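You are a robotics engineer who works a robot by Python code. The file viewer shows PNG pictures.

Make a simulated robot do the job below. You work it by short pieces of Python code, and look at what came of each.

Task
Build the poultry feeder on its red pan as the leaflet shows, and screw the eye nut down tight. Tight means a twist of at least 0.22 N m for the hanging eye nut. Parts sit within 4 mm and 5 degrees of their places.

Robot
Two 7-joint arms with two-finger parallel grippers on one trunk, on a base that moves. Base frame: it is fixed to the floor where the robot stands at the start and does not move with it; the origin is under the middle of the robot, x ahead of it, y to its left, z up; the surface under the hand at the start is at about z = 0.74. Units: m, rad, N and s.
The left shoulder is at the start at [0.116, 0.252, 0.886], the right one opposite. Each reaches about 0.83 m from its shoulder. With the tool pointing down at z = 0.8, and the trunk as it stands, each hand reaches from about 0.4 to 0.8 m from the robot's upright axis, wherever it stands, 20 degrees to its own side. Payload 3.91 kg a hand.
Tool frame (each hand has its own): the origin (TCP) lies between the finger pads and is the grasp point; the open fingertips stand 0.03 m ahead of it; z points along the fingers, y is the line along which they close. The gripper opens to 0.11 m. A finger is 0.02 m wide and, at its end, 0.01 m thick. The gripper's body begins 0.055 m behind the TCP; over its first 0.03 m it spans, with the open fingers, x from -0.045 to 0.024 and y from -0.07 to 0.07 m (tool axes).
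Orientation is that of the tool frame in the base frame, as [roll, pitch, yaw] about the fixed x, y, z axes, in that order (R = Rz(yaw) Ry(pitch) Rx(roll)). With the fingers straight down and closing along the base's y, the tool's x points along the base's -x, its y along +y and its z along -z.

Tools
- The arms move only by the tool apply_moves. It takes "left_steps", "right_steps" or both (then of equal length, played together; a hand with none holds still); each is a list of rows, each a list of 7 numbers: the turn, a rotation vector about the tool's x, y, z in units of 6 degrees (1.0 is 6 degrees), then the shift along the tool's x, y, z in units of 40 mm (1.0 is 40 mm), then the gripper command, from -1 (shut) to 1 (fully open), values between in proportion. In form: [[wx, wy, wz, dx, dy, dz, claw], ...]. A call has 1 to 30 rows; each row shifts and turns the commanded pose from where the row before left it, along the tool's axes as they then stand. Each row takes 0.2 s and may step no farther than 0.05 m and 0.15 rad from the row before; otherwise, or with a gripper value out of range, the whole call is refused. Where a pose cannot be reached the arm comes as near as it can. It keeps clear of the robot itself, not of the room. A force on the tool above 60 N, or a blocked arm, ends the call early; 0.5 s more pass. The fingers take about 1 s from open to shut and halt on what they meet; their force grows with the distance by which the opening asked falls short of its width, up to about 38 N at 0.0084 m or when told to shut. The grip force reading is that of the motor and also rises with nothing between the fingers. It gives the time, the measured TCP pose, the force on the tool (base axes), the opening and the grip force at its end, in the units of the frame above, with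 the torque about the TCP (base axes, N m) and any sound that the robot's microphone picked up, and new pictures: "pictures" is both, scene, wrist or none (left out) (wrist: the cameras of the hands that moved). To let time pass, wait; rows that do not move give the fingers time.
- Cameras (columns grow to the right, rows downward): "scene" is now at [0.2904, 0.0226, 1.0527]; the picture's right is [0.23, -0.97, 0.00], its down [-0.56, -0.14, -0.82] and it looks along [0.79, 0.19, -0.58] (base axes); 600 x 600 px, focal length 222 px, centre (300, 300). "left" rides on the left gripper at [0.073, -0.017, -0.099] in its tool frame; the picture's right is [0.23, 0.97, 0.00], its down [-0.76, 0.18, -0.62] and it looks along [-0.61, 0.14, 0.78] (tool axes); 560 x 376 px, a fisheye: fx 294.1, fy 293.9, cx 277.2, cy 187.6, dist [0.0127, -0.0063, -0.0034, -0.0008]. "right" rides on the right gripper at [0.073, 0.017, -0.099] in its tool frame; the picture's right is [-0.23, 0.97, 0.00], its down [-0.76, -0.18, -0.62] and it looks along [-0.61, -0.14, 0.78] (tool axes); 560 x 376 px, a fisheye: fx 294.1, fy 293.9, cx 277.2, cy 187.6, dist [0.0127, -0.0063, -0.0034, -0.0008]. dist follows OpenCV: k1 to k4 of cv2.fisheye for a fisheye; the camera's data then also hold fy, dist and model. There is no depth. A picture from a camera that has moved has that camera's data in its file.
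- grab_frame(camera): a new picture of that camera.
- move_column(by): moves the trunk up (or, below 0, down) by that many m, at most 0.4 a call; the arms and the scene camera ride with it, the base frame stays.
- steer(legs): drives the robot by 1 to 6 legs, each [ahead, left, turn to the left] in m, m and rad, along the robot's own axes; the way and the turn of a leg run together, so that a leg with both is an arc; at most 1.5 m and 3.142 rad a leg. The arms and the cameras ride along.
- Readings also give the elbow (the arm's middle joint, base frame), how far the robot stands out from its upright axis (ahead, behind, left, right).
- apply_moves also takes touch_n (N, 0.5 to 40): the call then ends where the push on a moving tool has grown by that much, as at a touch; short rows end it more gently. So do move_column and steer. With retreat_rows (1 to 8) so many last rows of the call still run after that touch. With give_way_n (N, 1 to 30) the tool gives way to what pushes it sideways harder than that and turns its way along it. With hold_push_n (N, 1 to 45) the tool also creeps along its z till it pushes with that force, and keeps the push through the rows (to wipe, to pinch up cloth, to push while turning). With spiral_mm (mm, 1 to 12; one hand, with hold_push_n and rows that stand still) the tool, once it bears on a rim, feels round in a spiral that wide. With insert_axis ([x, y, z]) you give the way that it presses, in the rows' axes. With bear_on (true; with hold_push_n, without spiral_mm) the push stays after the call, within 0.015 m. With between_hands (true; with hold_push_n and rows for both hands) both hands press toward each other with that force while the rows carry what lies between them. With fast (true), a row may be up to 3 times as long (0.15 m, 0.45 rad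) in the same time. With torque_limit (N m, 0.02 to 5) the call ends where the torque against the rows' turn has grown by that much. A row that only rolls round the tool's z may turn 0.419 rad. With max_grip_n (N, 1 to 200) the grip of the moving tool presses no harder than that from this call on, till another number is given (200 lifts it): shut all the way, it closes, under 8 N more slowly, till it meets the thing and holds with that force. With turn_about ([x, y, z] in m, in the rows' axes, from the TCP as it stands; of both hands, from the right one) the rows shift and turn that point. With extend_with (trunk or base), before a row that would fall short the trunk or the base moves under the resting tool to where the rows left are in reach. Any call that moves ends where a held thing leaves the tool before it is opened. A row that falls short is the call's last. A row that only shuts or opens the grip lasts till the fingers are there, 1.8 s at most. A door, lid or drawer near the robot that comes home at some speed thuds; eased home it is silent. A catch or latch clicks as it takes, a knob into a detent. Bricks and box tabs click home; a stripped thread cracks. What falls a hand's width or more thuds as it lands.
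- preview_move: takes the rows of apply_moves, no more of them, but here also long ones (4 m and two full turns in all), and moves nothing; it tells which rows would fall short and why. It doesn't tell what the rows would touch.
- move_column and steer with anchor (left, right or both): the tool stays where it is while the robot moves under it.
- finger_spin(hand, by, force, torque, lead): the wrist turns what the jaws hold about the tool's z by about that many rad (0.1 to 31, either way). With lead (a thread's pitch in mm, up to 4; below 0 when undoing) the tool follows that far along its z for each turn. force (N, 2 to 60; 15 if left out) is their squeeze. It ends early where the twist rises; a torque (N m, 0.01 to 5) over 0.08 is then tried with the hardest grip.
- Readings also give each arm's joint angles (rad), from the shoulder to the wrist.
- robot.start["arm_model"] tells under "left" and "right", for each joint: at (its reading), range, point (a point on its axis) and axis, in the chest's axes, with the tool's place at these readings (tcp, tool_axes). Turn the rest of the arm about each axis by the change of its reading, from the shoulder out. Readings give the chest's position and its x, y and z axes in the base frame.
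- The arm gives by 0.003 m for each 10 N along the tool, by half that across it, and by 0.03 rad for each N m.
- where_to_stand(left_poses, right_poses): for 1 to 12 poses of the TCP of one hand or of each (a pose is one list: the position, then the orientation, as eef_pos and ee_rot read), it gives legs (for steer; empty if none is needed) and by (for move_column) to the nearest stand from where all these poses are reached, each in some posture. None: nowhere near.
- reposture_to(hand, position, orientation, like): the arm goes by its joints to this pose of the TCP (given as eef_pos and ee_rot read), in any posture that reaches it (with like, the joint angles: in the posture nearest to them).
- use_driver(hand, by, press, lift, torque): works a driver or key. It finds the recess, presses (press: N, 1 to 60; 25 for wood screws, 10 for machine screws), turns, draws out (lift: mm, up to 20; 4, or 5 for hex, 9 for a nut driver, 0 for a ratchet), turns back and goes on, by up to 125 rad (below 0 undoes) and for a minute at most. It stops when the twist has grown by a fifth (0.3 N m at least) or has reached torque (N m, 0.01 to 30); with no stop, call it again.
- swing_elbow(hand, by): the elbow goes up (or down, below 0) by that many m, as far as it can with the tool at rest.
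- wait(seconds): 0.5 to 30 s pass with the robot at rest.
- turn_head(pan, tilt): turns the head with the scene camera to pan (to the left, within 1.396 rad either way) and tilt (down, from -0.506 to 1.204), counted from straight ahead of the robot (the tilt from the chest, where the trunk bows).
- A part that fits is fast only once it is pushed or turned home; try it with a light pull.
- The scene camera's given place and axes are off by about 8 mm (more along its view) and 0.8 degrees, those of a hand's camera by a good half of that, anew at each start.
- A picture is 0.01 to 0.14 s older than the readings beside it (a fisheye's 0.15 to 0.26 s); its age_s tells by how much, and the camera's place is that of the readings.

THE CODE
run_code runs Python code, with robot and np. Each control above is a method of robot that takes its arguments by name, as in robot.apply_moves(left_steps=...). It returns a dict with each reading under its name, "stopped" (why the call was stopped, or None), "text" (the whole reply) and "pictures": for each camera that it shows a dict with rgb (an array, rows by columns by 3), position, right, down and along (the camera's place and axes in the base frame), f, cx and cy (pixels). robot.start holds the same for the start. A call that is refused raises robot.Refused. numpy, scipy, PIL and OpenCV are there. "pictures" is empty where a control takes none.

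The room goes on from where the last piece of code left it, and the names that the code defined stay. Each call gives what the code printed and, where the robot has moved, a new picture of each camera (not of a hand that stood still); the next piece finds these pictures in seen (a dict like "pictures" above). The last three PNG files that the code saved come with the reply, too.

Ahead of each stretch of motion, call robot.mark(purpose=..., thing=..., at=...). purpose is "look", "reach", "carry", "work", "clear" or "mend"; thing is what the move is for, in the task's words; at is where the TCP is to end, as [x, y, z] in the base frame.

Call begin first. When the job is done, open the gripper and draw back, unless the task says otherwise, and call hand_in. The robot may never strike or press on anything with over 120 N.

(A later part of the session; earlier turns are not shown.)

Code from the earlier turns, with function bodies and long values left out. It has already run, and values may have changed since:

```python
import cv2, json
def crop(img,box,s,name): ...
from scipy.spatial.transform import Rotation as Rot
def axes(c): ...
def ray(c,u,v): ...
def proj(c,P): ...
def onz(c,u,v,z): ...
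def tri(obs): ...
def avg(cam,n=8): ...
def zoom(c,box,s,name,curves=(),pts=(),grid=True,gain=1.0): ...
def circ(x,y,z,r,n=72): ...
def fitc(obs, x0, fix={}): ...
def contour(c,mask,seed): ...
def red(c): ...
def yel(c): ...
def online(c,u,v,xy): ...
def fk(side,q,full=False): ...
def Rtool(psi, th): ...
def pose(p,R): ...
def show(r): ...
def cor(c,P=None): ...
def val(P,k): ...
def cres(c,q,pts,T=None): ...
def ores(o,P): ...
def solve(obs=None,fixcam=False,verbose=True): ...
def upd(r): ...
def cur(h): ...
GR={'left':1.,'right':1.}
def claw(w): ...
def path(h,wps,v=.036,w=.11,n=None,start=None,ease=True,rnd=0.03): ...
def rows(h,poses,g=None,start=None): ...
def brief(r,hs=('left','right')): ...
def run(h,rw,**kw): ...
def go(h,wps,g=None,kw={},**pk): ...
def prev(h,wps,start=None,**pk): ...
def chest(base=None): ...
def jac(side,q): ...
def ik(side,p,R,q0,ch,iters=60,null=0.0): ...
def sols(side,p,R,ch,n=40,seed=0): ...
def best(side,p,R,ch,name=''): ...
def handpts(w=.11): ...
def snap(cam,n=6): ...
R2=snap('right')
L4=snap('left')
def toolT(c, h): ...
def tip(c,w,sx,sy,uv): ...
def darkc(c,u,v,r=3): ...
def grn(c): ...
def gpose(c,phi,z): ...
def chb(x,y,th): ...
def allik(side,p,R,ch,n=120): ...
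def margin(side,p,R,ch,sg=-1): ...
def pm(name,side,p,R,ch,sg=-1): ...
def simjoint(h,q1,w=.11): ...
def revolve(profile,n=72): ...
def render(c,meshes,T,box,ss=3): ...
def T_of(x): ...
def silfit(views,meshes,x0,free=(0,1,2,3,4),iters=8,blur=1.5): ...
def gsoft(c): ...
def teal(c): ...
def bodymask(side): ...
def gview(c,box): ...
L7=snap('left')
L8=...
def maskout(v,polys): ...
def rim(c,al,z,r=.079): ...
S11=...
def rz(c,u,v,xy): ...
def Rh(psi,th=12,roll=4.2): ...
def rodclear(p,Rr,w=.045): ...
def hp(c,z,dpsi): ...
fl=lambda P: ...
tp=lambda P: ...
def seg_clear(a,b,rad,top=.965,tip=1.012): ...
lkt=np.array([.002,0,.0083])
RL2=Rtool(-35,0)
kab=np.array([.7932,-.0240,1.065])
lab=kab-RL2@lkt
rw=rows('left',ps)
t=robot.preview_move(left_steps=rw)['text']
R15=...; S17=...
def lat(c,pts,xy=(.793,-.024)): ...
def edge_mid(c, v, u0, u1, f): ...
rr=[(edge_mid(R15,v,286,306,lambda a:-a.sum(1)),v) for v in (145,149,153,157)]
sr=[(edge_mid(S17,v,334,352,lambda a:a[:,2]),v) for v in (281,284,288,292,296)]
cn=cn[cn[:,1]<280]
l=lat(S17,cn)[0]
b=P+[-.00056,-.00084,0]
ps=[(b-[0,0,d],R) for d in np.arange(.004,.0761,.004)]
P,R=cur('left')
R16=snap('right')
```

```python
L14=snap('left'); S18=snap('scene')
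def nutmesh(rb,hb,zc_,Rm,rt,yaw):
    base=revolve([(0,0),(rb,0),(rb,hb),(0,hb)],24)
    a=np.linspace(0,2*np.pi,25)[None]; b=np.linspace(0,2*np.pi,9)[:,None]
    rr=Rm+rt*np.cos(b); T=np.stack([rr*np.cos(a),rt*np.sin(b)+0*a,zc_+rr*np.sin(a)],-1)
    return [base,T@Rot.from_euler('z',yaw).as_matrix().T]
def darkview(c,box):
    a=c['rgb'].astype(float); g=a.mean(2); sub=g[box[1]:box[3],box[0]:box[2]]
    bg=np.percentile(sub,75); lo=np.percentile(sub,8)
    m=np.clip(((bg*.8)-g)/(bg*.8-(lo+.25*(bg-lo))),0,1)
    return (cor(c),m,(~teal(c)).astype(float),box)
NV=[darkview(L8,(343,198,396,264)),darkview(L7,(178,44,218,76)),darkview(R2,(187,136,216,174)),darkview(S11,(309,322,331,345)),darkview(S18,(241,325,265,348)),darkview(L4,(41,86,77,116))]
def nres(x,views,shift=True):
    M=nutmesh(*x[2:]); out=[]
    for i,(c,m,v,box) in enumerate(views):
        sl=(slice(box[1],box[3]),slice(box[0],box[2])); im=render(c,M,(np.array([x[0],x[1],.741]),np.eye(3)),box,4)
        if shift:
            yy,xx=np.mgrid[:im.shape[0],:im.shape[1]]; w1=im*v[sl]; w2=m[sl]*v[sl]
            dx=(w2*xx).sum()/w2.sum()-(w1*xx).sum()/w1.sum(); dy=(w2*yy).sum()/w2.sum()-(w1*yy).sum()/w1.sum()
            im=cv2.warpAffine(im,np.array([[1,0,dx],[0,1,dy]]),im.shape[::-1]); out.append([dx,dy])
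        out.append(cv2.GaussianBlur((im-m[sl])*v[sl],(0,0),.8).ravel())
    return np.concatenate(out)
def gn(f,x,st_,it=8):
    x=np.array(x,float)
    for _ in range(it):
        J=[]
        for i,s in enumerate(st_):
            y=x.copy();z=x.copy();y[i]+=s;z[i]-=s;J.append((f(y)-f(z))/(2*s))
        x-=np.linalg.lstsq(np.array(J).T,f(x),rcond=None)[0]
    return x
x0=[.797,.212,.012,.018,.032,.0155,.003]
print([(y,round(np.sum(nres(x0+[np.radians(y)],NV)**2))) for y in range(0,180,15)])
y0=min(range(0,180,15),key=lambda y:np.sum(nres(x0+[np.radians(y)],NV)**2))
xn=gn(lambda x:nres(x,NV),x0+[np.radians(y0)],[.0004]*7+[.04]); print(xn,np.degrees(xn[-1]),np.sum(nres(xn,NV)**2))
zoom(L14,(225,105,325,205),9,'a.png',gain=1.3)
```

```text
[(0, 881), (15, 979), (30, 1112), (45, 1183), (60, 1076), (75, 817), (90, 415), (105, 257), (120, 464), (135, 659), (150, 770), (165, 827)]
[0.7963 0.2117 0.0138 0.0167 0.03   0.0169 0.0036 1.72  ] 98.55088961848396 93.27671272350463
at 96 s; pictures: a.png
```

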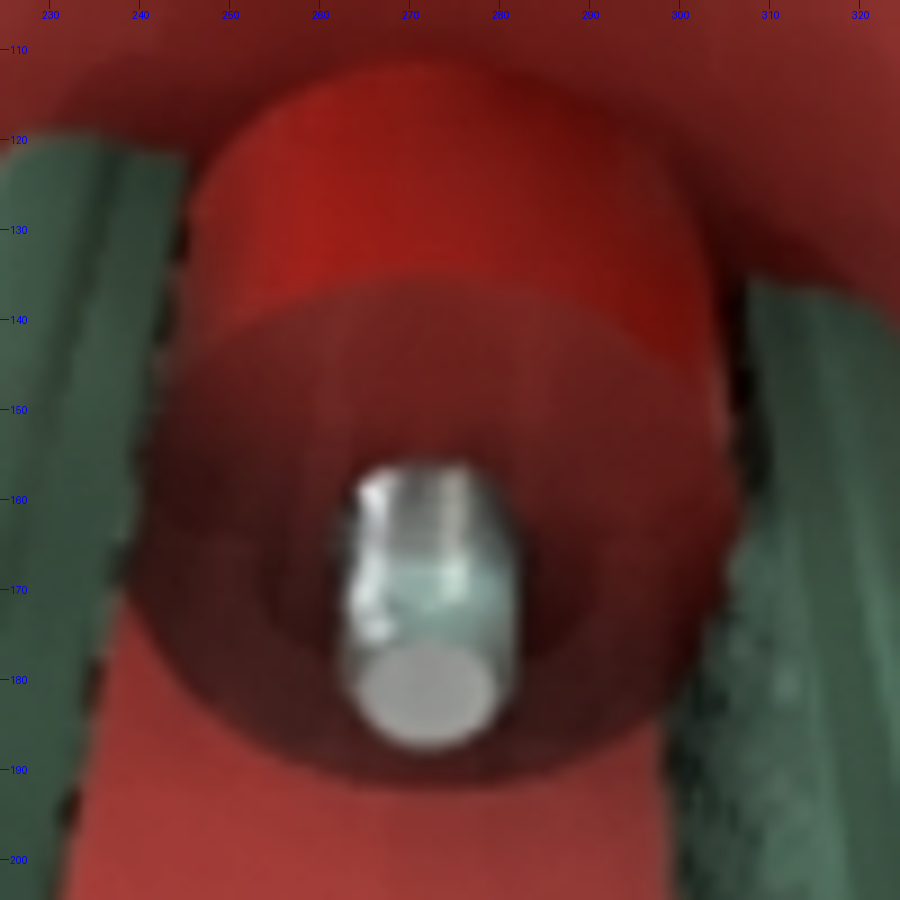

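```python
P,R=cur('left'); lid_tcp=(P.copy(),R.copy())
RN=Rtool(-81.5,0); nc=np.array([.797,.2117]); ng=np.array([*nc,.773])
robot.mark(purpose='clear',thing='red lid',at=list(map(float,P+[0,0,.05])))
ps=path('left',[(P+[0,0,.055],R),([.797,.17,1.045],Rtool(-65,0)),([*nc,.93],RN),([*nc,.828],RN)],v=.034,rnd=.03); ps+=[ps[-1]]*2
def feedclear(p,Rr,w):
    W=handpts(w)@Rr.T+p; rho=np.hypot(W[:,0]-.793,W[:,1]+.024); return np.hypot(np.clip(rho-.085,0,None),np.clip(W[:,2]-.965,0,None)).min()
print([round(float(feedclear(p,Rr,.05)),3) for p,Rr in ps]); print([round(float(p[2]),3) for p,Rr in ps[:6]],[round(float(p[1]),3) for p,Rr in ps[:6]])
rw=[[0,0,0,0,0,0,claw(.05)]]+rows('left',ps,claw(.05)); t=robot.preview_move(left_steps=rw)['text']; print(t,len(rw))
```

```text
[0.024, 0.046, 0.064, 0.065, 0.062, 0.059, 0.06, 0.076, 0.093, 0.102, 0.106, 0.102, 0.103, 0.105, 0.105, 0.105, 0.105, 0.105, 0.105]
[1.019, 1.041, 1.059, 1.06, 1.057, 1.054] [-0.027, -0.026, -0.013, 0.014, 0.045, 0.077]
every row is in reach 20
at 96 s; pictures: scene
```

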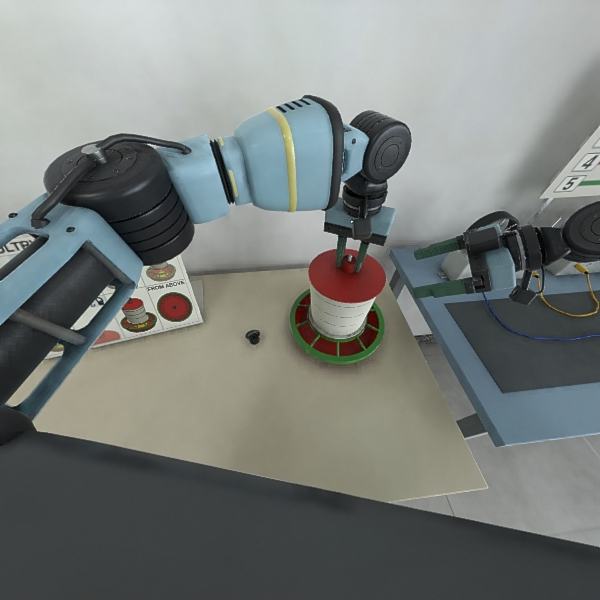

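```python
r=run('left',rw[:1])
robot.mark(purpose='reach',thing='hanging eye nut',at=list(map(float,ng)))
r=run('left',rw[1:])
L15=snap('left'); R17=snap('right'); S19=snap('scene')
M=nutmesh(*xn[2:]); cv=[circ(*nc,.741,.013,24),circ(*nc,.758,.013,24),M[1][0]+[*nc,.741]]
zoom(cor(L15),(180,50,380,250),5,'a.png',curves=cv,gain=1.6); zoom(R17,(190,50,420,200),6,'b.png',gain=1.1)
```

```text
t 96.5 stopped None
left pos [0.794, -0.0268, 1.0096] rot [3.139, 0.003, 2.528] F [-0.6, 0.0, 0.3] T [0.0, 0.04, 0.0] w 0.0503 0.0 q [2.204, 0.01, -1.621, 1.075, 1.731, -1.604, 0.803] elb [0.7183, 0.2759, 1.1823]
  > left joints allow a turn about the tool's z of: [3.665, -2.269]
t 100.4 stopped None
left pos [0.7976, 0.2117, 0.8282] rot [-3.138, -0.003, 1.717] F [-0.3, 0.2, -0.7] T [0.0, 0.0, 0.01] w 0.0503 0.2 q [1.913, 0.731, -1.716, 1.817, 1.412, -1.368, 0.04] elb [0.7363, 0.5079, 1.0877]
  > left joints allow a turn about the tool's z of: [2.967, -2.967]
at 100 s; pictures: scene, left, a.png, b.png
```

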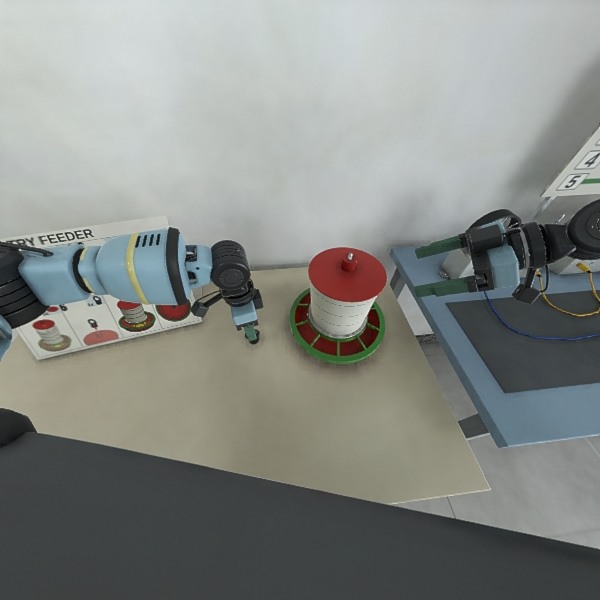

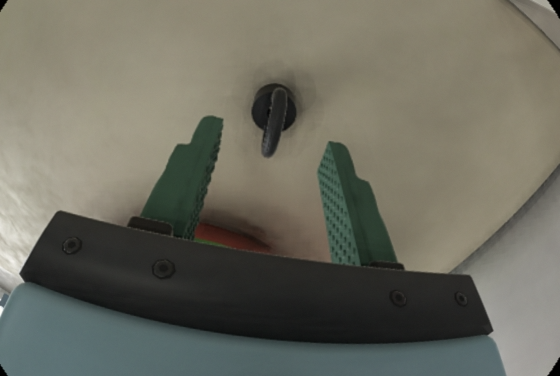

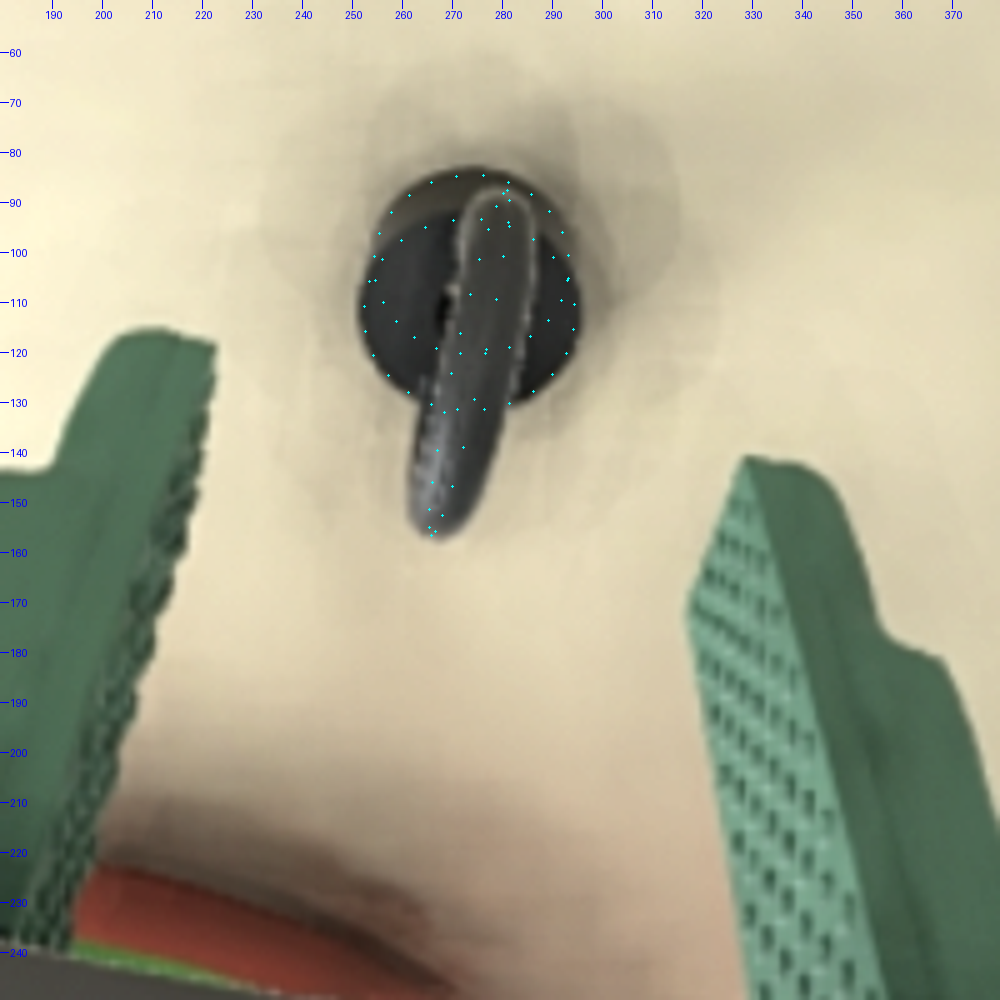

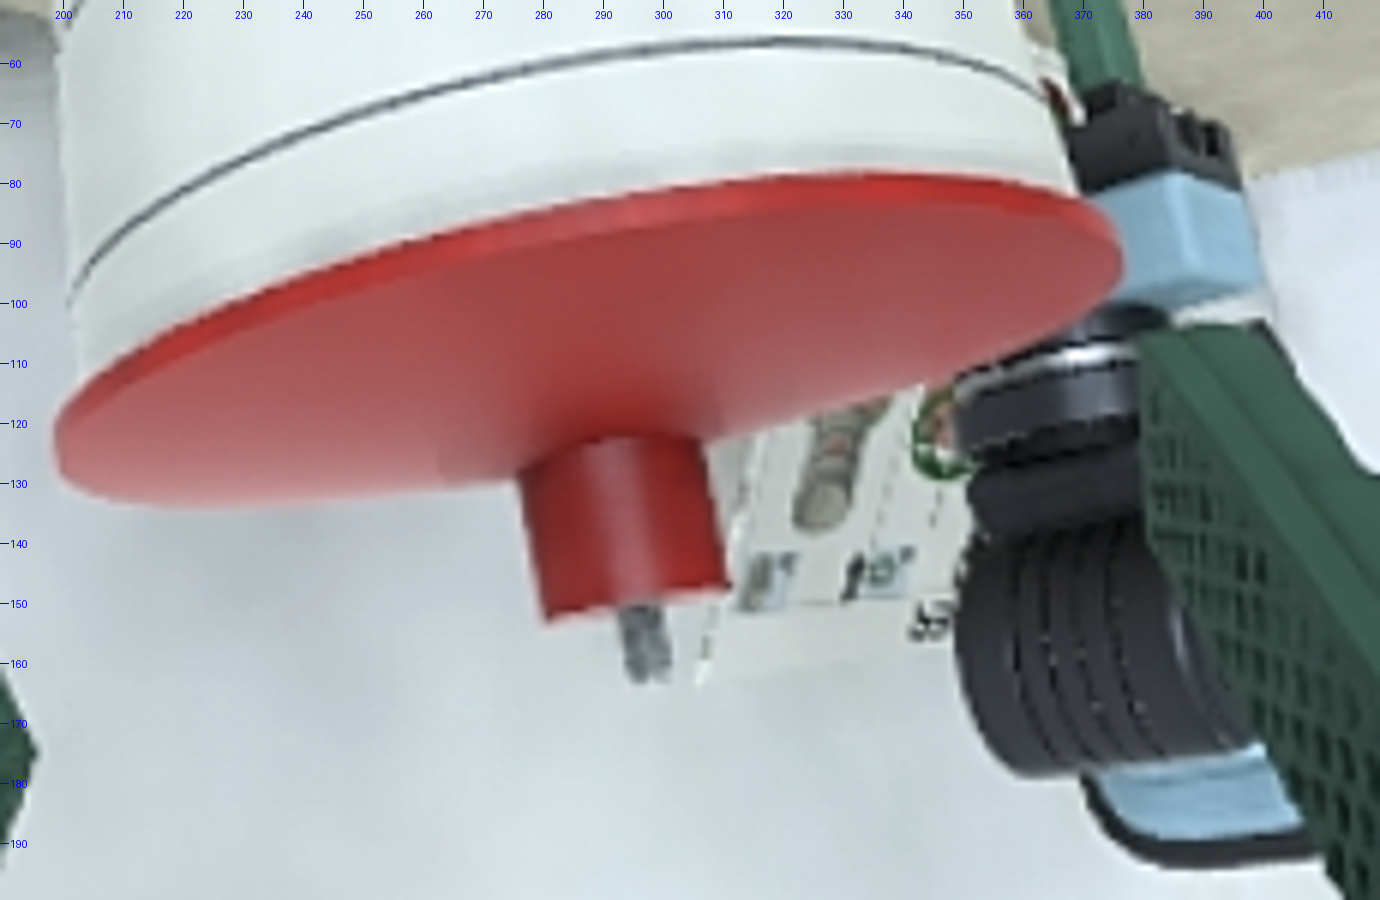

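```python
ng=np.array([.7960,.2107,.7735])
ps=path('left',[(ng,RN)],v=.014)
r=run('left',rows('left',ps,np.linspace(claw(.05),claw(.04),len(ps))))
r=run('left',[[0,0,0,0,0,0,-1],[0,0,0,0,0,0,-1]])
L16=snap('left'); P,R=cur('left')
cv=[circ(*P[:2],.741,.0138,24),circ(*P[:2],.758,.0138,24),M[1][0]+[*P[:2],.741]]
zoom(cor(L16),(200,80,350,250),6,'a.png',curves=cv,gain=1.7)
```

```text
t 101.9 stopped None
left pos [0.7944, 0.2119, 0.7729] rot [-3.14, 0.001, 1.718] F [-0.2, 0.3, 0.7] T [0.05, 0.03, -0.03] w 0.0402 0.1 q [1.812, 0.703, -1.744, 1.756, 1.321, -1.285, 0.035] elb [0.7321, 0.4987, 1.0592]
  > left joints allow a turn about the tool's z of: [2.967, -2.967]
t 102.7 stopped None
left pos [0.794, 0.2104, 0.7735] rot [-3.14, 0.001, 1.718] F [0.4, 0.0, -0.1] T [0.04, -0.03, 0.0] w 0.0268 38.1 q [1.812, 0.702, -1.744, 1.754, 1.321, -1.285, 0.035] elb [0.7321, 0.4987, 1.0592]
  > left joints allow a turn about the tool's z of: [2.967, -2.967]
at 103 s; pictures: scene, left, a.png
```

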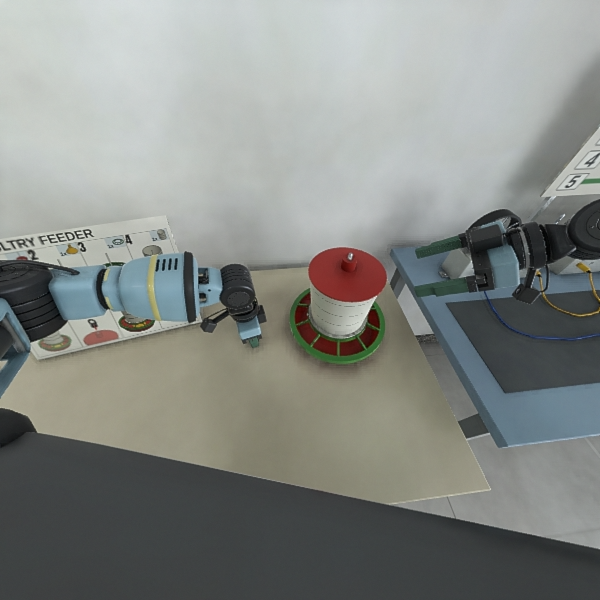

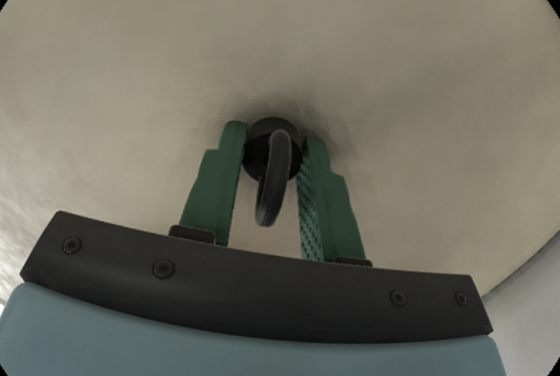

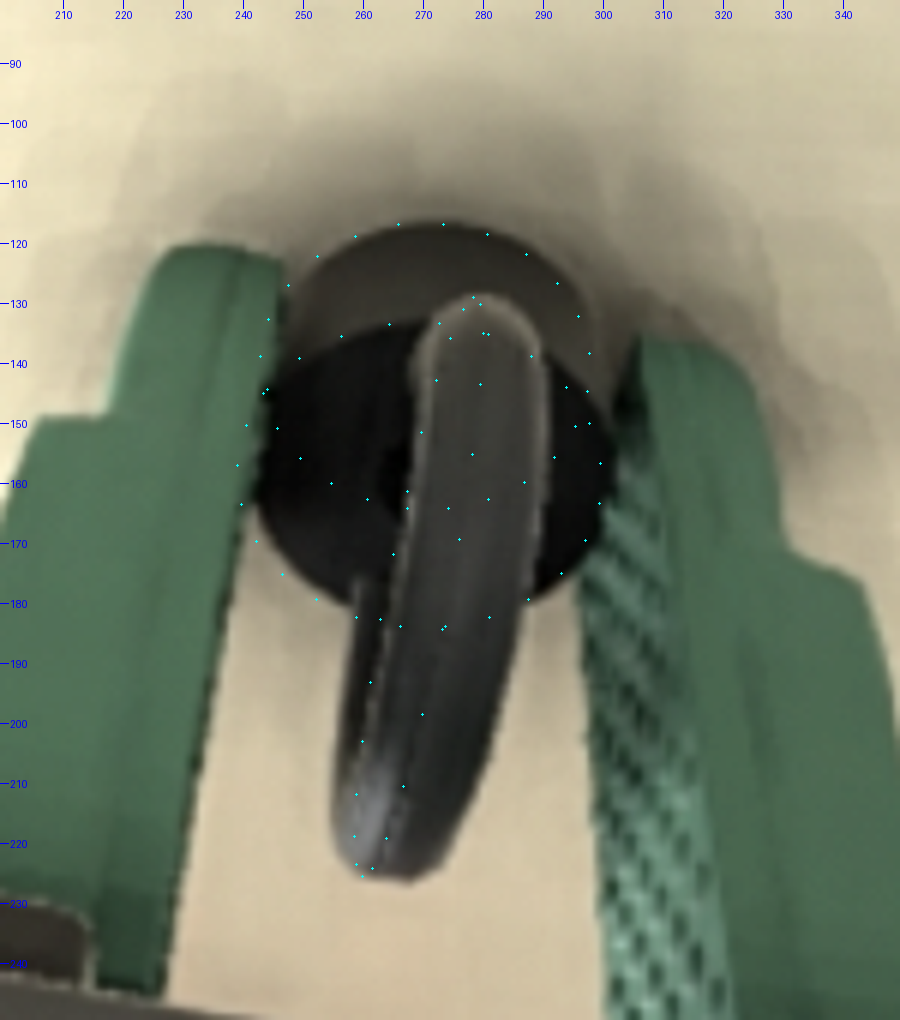

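```python
P,R=cur('left'); nb=P[2]-.741
RN2=Rtool(58,0); nab=np.array([.7928,-.0250,1.0125+.006+nb])
robot.mark(purpose='carry',thing='hanging eye nut',at=[float(nab[0]),float(nab[1]),float(nab[2]-.007)])
ps=path('left',[(P+[0,0,.05],RN),([.794,.19,.98],Rtool(-25,0)),([.793,.07,1.07],Rtool(28,0)),(nab+[0,0,.012],RN2),(nab,RN2)],v=.034,w=.125,rnd=.025); ps+=[ps[-1]]*2
print([round(float(feedclear(p,Rr,.03)),3) for p,Rr in ps])
rw=rows('left',ps); t=robot.preview_move(left_steps=rw)['text']; print(t,len(rw))
if t.startswith('every'):
    r=run('left',rw)
    L17=snap('left'); R18=snap('right'); S20=snap('scene')
    zoom(R18,(255,115,345,235),9,'a.png',gain=1.2); zoom(S20,(310,205,395,290),11,'b.png',gain=1.2); zoom(L17,(130,0,420,250),4,'c.png',gain=1.4)
```

```text
[0.105, 0.104, 0.099, 0.088, 0.078, 0.069, 0.061, 0.058, 0.063, 0.074, 0.084, 0.081, 0.067, 0.057, 0.051, 0.051, 0.06, 0.07, 0.074, 0.072, 0.071, 0.069, 0.064, 0.056, 0.056, 0.056]
every row is in reach 26
t 108.0 stopped None
left pos [0.794, -0.0241, 1.0523] rot [-3.139, 0.001, -2.13] F [0.2, 0.4, 1.2] T [-0.01, 0.01, 0.01] w 0.0268 38.1 q [2.281, 0.003, -1.576, 1.04, 1.77, -1.681, 2.412] elb [0.7147, 0.272, 1.199]
  > left joints allow a turn about the tool's z of: [5.411, -0.524]
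at 108 s; pictures: scene, left, a.png, b.png, c.png
```

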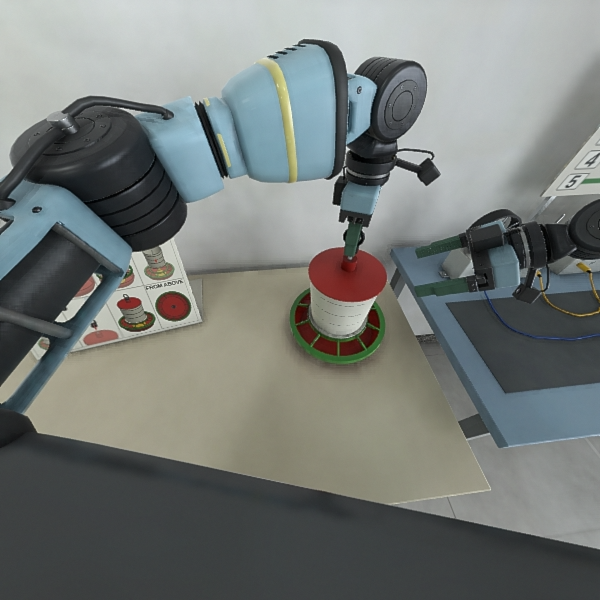

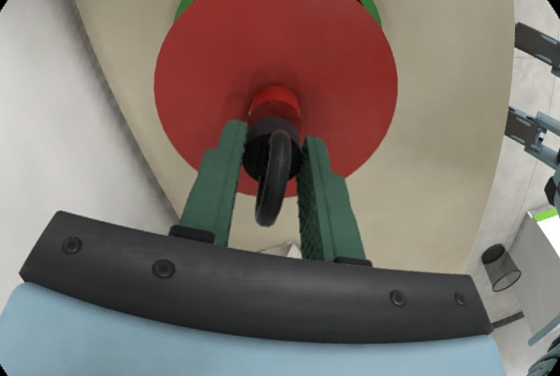

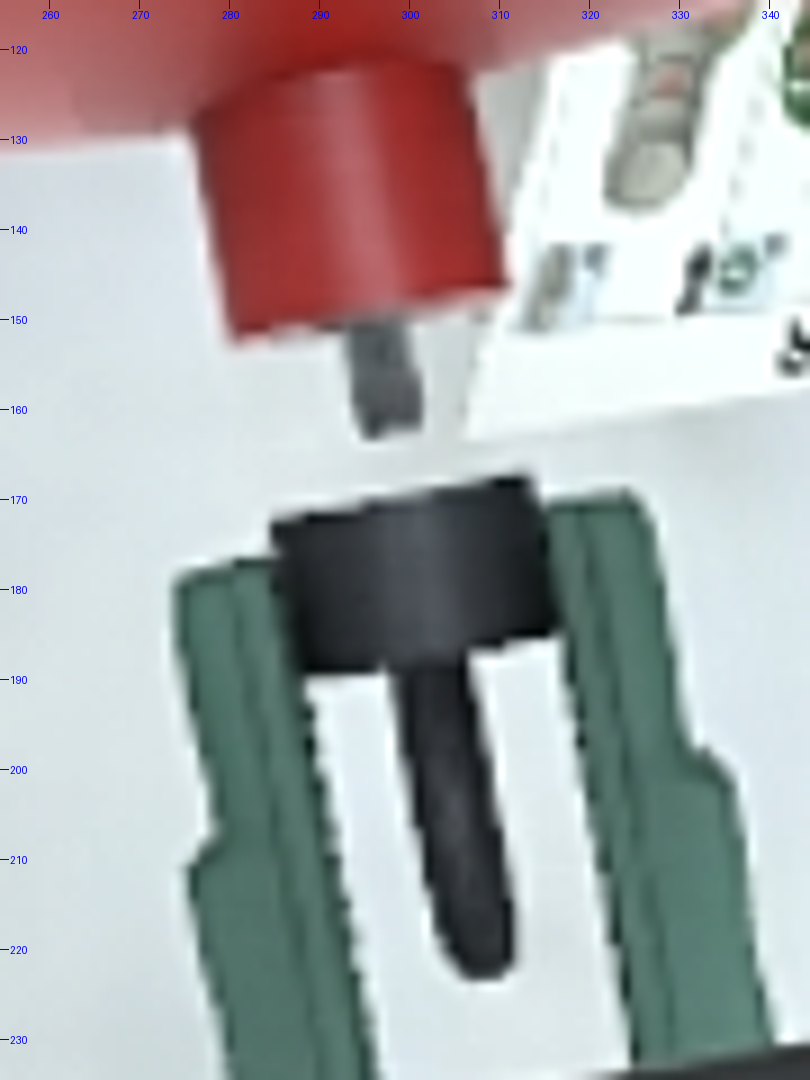

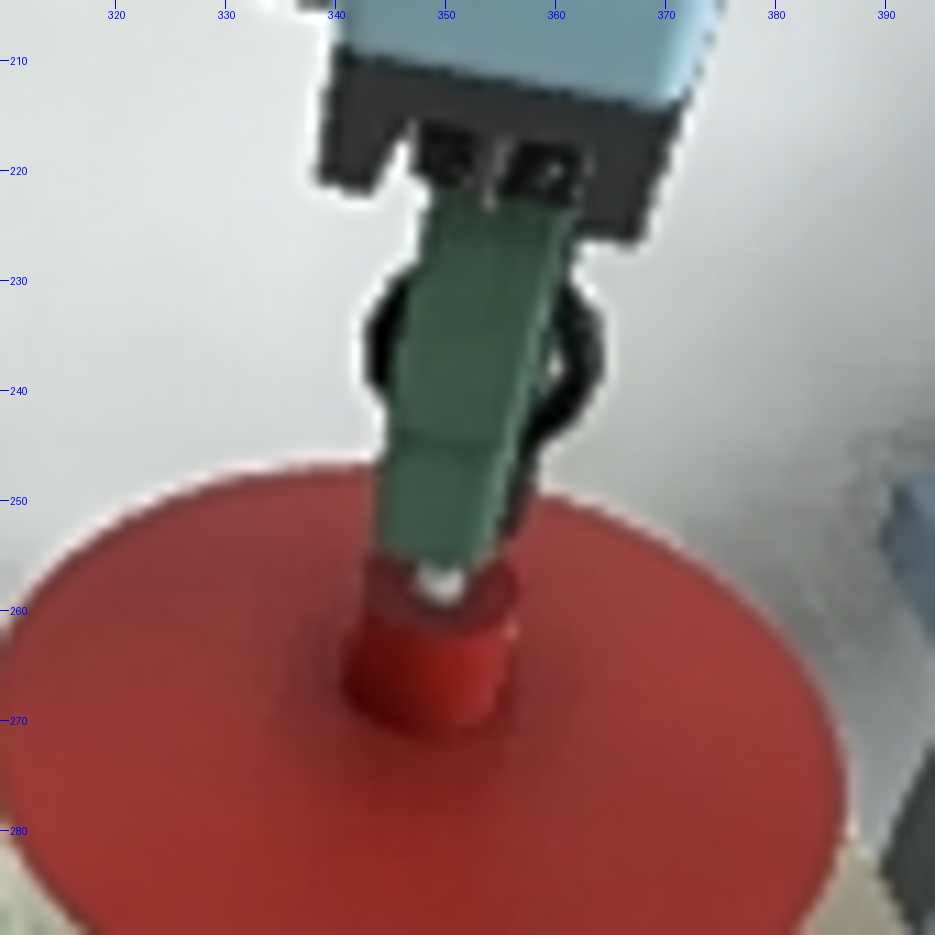

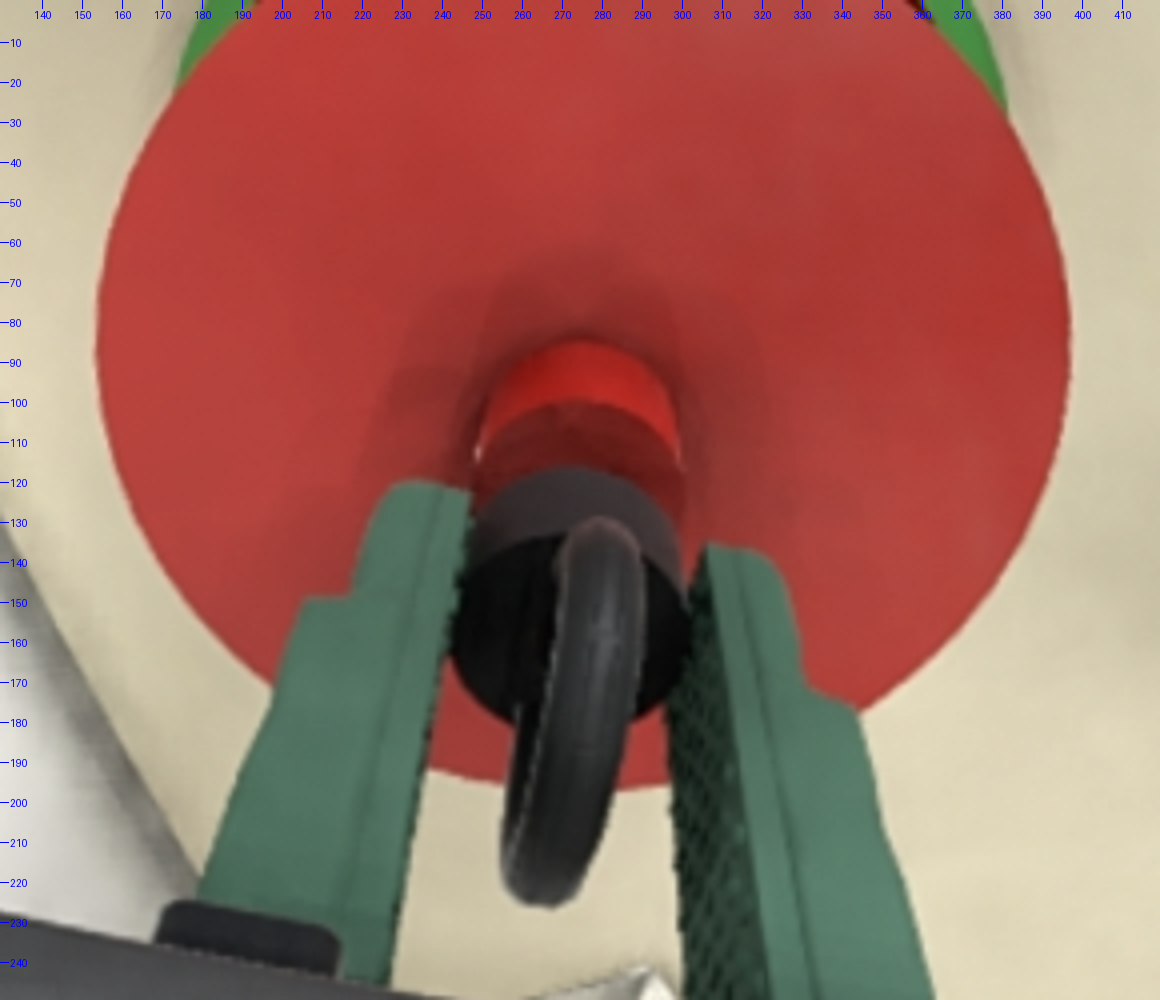

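```python
print('R rod',lat(R18,[(297.7,161),(296.5,154)])[0],'nut',lat(R18,[(284.6,172.6),(313.4,167.5)])[0].mean(),'knob',lat(R18,[(279.7,151),(310.7,145.5)])[0].mean())
print('S ring',lat(S20,[(342.6,235.5),(364.3,237.5)])[0].mean(),'rod',lat(S20,[(349.5,257.5)]),'nut edge',lat(S20,[(357.9,250)])[0]+13.8)
cn=contour(S20,red(S20),(335,275)); l=lat(S20,cn)[0]; print('S rim',(l.min()+l.max())/2)
def lidcentre(c,z):
    cn=contour(c,red(c),(200,60)); m=(cn[:,1]>3)&(np.hypot(cn[:,0]-275,(cn[:,1]-90)*1.07)>100)&~teal(c)[np.clip(cn[:,1].round().astype(int),0,375),cn[:,0].round().astype(int)]
    return fitc([(cor(c),cn[m][::25])],[.793,-.024,z,.0848],{'z':z})
P,R=cur('left'); print('tcp',P)
print('L lid',lidcentre(L17,1.0012-.038), 'knob',fitc([(cor(L17),[(252,110.5),(262,101.5),(274,99),(287,102.5),(298,113),(300.7,124)])],[.793,-.024,1.0012,.015],{'z':1.0012,'r':.015}))
print('L nut',fitc([(cor(L17),[(249,128),(258,119.5),(272,116),(286,119.5),(295,128)])],[.793,-.024,P[2]-nb,.0138],{'z':P[2]-nb,'r':.0138}))
print('L14 lid',lidcentre(L14,1.0012-.038),'tip',onz(cor(L14),272,181.5,1.0127),'knob',fitc([(cor(L14),[(244,146),(256,138),(272,135),(290,139),(301,148),(243,175),(256,188),(272,192.3),(288,189)])],[.793,-.024,1.0012,.015],{'z':1.0012}))
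```

```text
R rod [1.2249 1.3261] nut 0.8755852058870168 knob 1.1266839819486636
S ring 1.0286853871440869 rod (array([-0.2893]), array([0.4507, 0.8927])) nut edge [0.7884]
S rim -0.7322040017942371
tcp [ 0.794  -0.0241  1.0523]
L lid (array([ 0.7926, -0.0249,  0.9632,  0.0837]), np.float64(1.2856888257651096)) knob (array([ 0.7925, -0.0253,  1.0012,  0.015 ]), np.float64(0.44958721828571024))
L nut (array([ 0.7931, -0.0252,  1.0198,  0.0138]), np.float64(0.42073278151100474))
L14 lid (array([ 0.7935, -0.0245,  0.9632,  0.0838]), np.float64(13.413538654729654)) tip [ 0.7925 -0.0242  1.0127] knob (array([ 0.7926, -0.0242,  1.0012,  0.0146]), np.float64(0.595540377082141))
at 108 s; pictures: none, as the robot has not moved
```

```python
P,R=cur('left'); b=P+[-.0007,-.00046,0]
ps=[(b-[0,0,d],R) for d in np.arange(.002,.0141,.002)]
r=run('left',rows('left',ps),touch_n=3)
R19=snap('right'); zoom(R19,(255,115,345,235),9,'a.png',gain=1.2)
```

```text
t 110.1 stopped stopped in row 7 (left hand): the force on the tool changed by as much as was asked; the commanded pose now lies on the row's line, as far along as the tool got
left pos [0.7928, -0.0249, 1.039] rot [-3.141, 0.0, -2.126] F [-0.3, -0.5, 0.7] T [0.06, 0.02, -0.02] w 0.0268 37.9 q [2.26, 0.007, -1.583, 1.056, 1.756, -1.663, 2.428] elb [0.7162, 0.2741, 1.1948]
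  > left joints allow a turn about the tool's z of: [5.411, -0.524]
  > stopped in row 7 (left hand): the force on the tool changed by as much as was asked; the commanded pose now lies on the row's line, as far along as the tool got
at 110 s; pictures: scene, left, a.png
```

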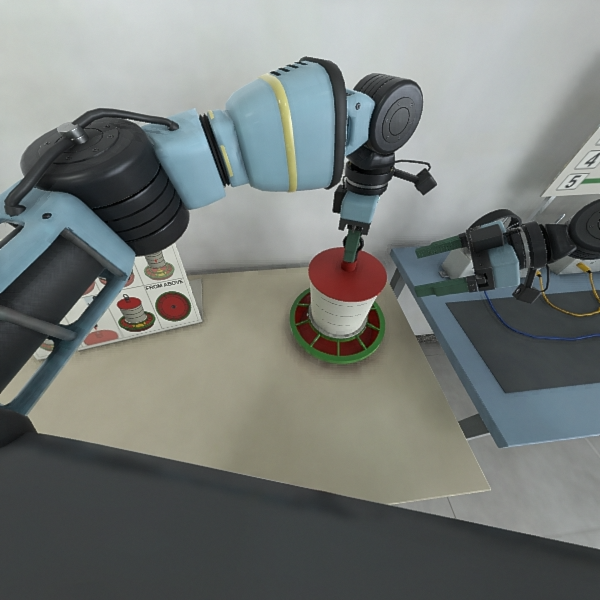

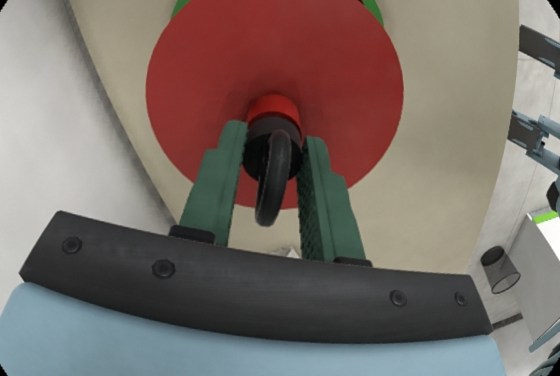

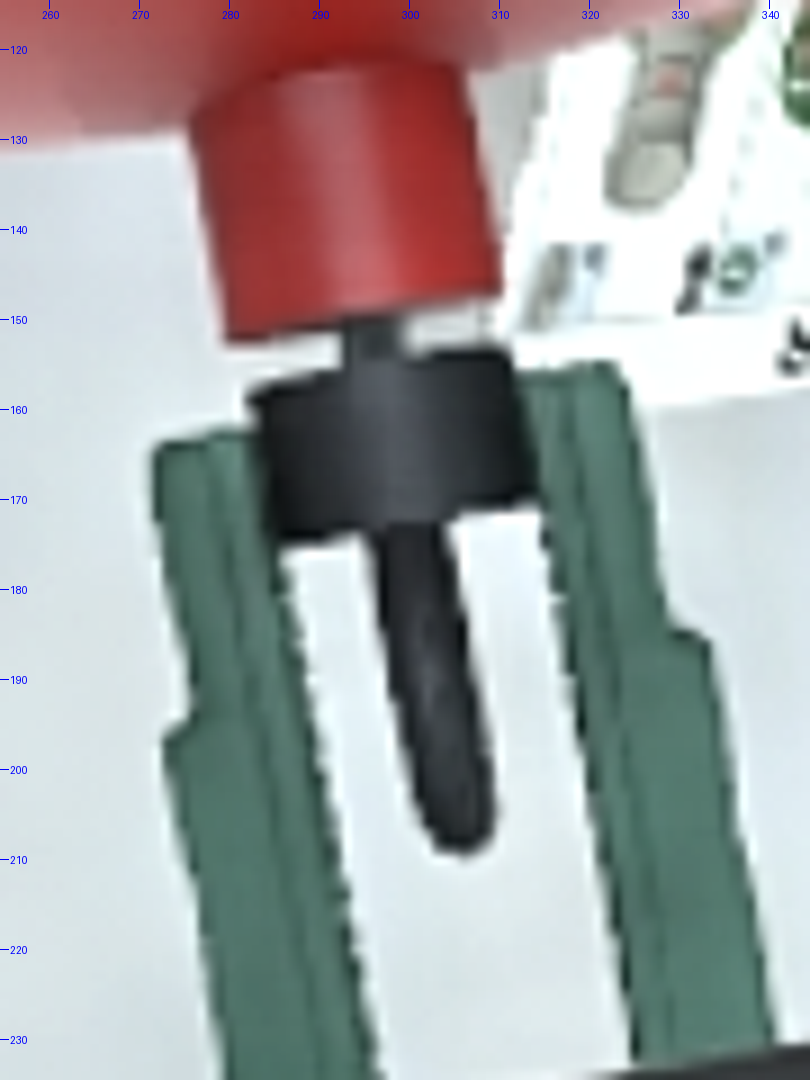

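```python
U=np.radians(6)
def roll(total,step,g,ease=True):
    n=int(np.ceil(abs(total)/step+(1 if ease else 0)-1e-9)); sp=np.ones(n)
    if ease and n>=3: sp[0]=sp[-1]=.5
    return [[0,0,float(total*s/sp.sum()/U),0,0,0,g] for s in sp]
def gap(c,show=None):
    # gap between knob top and nut bottom in the side view, mm
    a=c['rgb'].astype(float); out=[]
    for u0 in (285,287,303,305):
        vs=np.arange(140,168,.25); us=u0+(vs-150)*.17
        col=cv2.remap(a.astype(np.float32),us.astype(np.float32)[None],vs.astype(np.float32)[None],cv2.INTER_LINEAR)[0]
        g=col[:,1]; out.append(np.clip((g-70)/(195-70),0,1).sum()*.25*.93)
    if show: zoom(c,(255,115,345,235),7,show,gain=1.2)
    return np.round(out,2)
print(gap(R19))
robot.mark(purpose='work',thing='hanging eye nut',at=[.793,-.025,1.034])
r=run('left',roll(5.2,.33,-1),hold_push_n=4,torque_limit=.15)
R20=snap('right'); print(gap(R20,'a.png'))
```

```text
[3.36 3.24 3.02 3.22]
t 114.2 stopped None
left pos [0.792, -0.0254, 1.036] rot [3.14, 0.001, -1.046] F [0.3, -0.5, 2.8] T [0.02, 0.09, 0.03] w 0.0268 38.4 q [2.121, -0.007, -1.33, 1.058, 1.51, -1.812, -2.768] elb [0.7224, 0.2667, 1.1535]
  > left joints allow a turn about the tool's z of: [0.175, -5.76]
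[2.25 2.53 3.65 3.91]
at 114 s; pictures: scene, left, a.png
```

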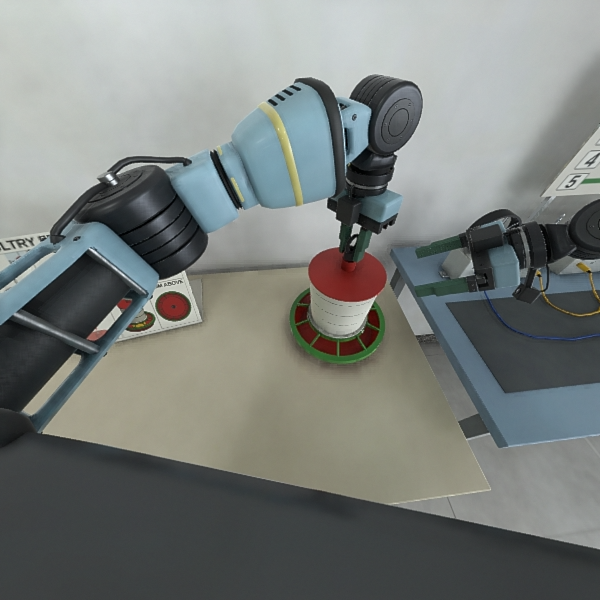

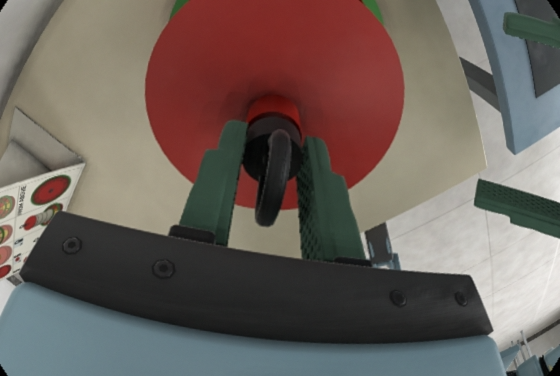

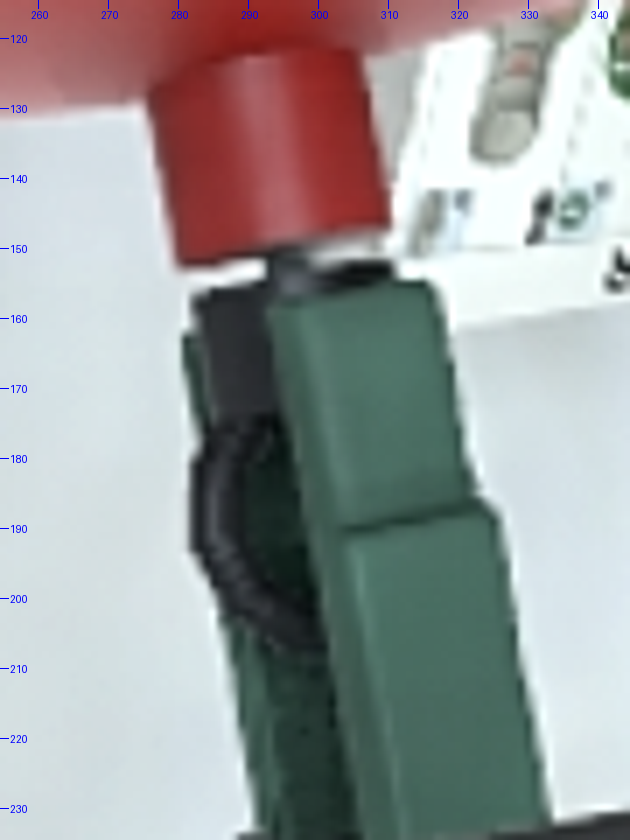

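```python
axis=np.array([.7930,-.0240]); phi=236.5
def steady(phi):
    Rs=Rtool(phi-180,45); tipp=rim(axis,phi,.7895,.0945); return tipp-.028*Rs[:,2],Rs
sp_,Rs=steady(phi); print(sp_)
robot.mark(purpose='reach',thing='green grille, to steady the feeder',at=list(map(float,sp_)))
ps=path('right',[(sp_-.045*Rs[:,2]+[0,0,.03],Rs),(sp_-.03*Rs[:,2],Rs)],v=.024,rnd=.015)
n=len(ps); print(n)
gr=np.interp(np.arange(n),[0,6],[claw(.09),claw(.028)])
rwR=rows('right',ps,gr)
o=claw(.05)
rwL=[[0,0,0,0,0,0,o]]*2+roll(-np.pi,.4,o)
while len(rwL)<len(rwR)+2: rwL.append([0,0,0,0,0,0,o])
while len(rwR)<len(rwL): rwR.append([0,0,0,0,0,0,rwR[-1][6]])
t=robot.preview_move(left_steps=rwL,right_steps=rwR)['text']; print(t,len(rwL))
print([round(float(np.hypot(*((handpts(.09)@Rr.T+p)[:,:2]-axis).T).min()),3) for p,Rr in ps])
if t.startswith('every'):
    r=upd(robot.apply_moves(left_steps=rwL,right_steps=rwR)); brief(r); GR['left']=o; GR['right']=rwR[-1][6]
    R21=snap('right'); L18=snap('left')
    sp3=np.linspace(rim(axis,phi,.803,.082),rim(axis,phi,.790,.116),6)
    zoom(cor(R21),(100,0,460,250),3,'a.png',curves=[sp3,circ(*axis,.792,.1169,180),circ(*axis,.807,.0822,120)],gain=1.2); zoom(L18,(180,70,380,250),5,'b.png',gain=1.5)
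```

```text
[ 0.7299 -0.1193  0.8093]
10
every row is in reach 12
[0.131, 0.13, 0.129, 0.128, 0.128, 0.127, 0.126, 0.122, 0.118, 0.116]
t 116.8 stopped None
left pos [0.7932, -0.023, 1.0359] rot [3.137, 0.001, 2.103] F [0.0, -0.3, -0.4] T [0.01, 0.0, -0.02] w 0.0499 0.0 q [2.086, -0.016, -1.272, 1.063, 1.445, -1.847, 0.379] elb [0.7193, 0.261, 1.1461]
right pos [0.7175, -0.1353, 0.8304] rot [-3.139, 0.786, -2.15] F [-1.0, -0.3, 0.0] T [-0.04, 0.03, 0.04] w 0.028 0.0 q [1.71, 0.88, -1.583, 1.688, 1.881, -0.684, -0.829] elb [0.3691, -0.3606, 1.0448]
  > left joints allow a turn about the tool's z of: [3.316, -2.618]
  > right joints allow a turn about the tool's z of: [4.363, -2.094]
at 117 s; pictures: scene, right, left, a.png, b.png
```

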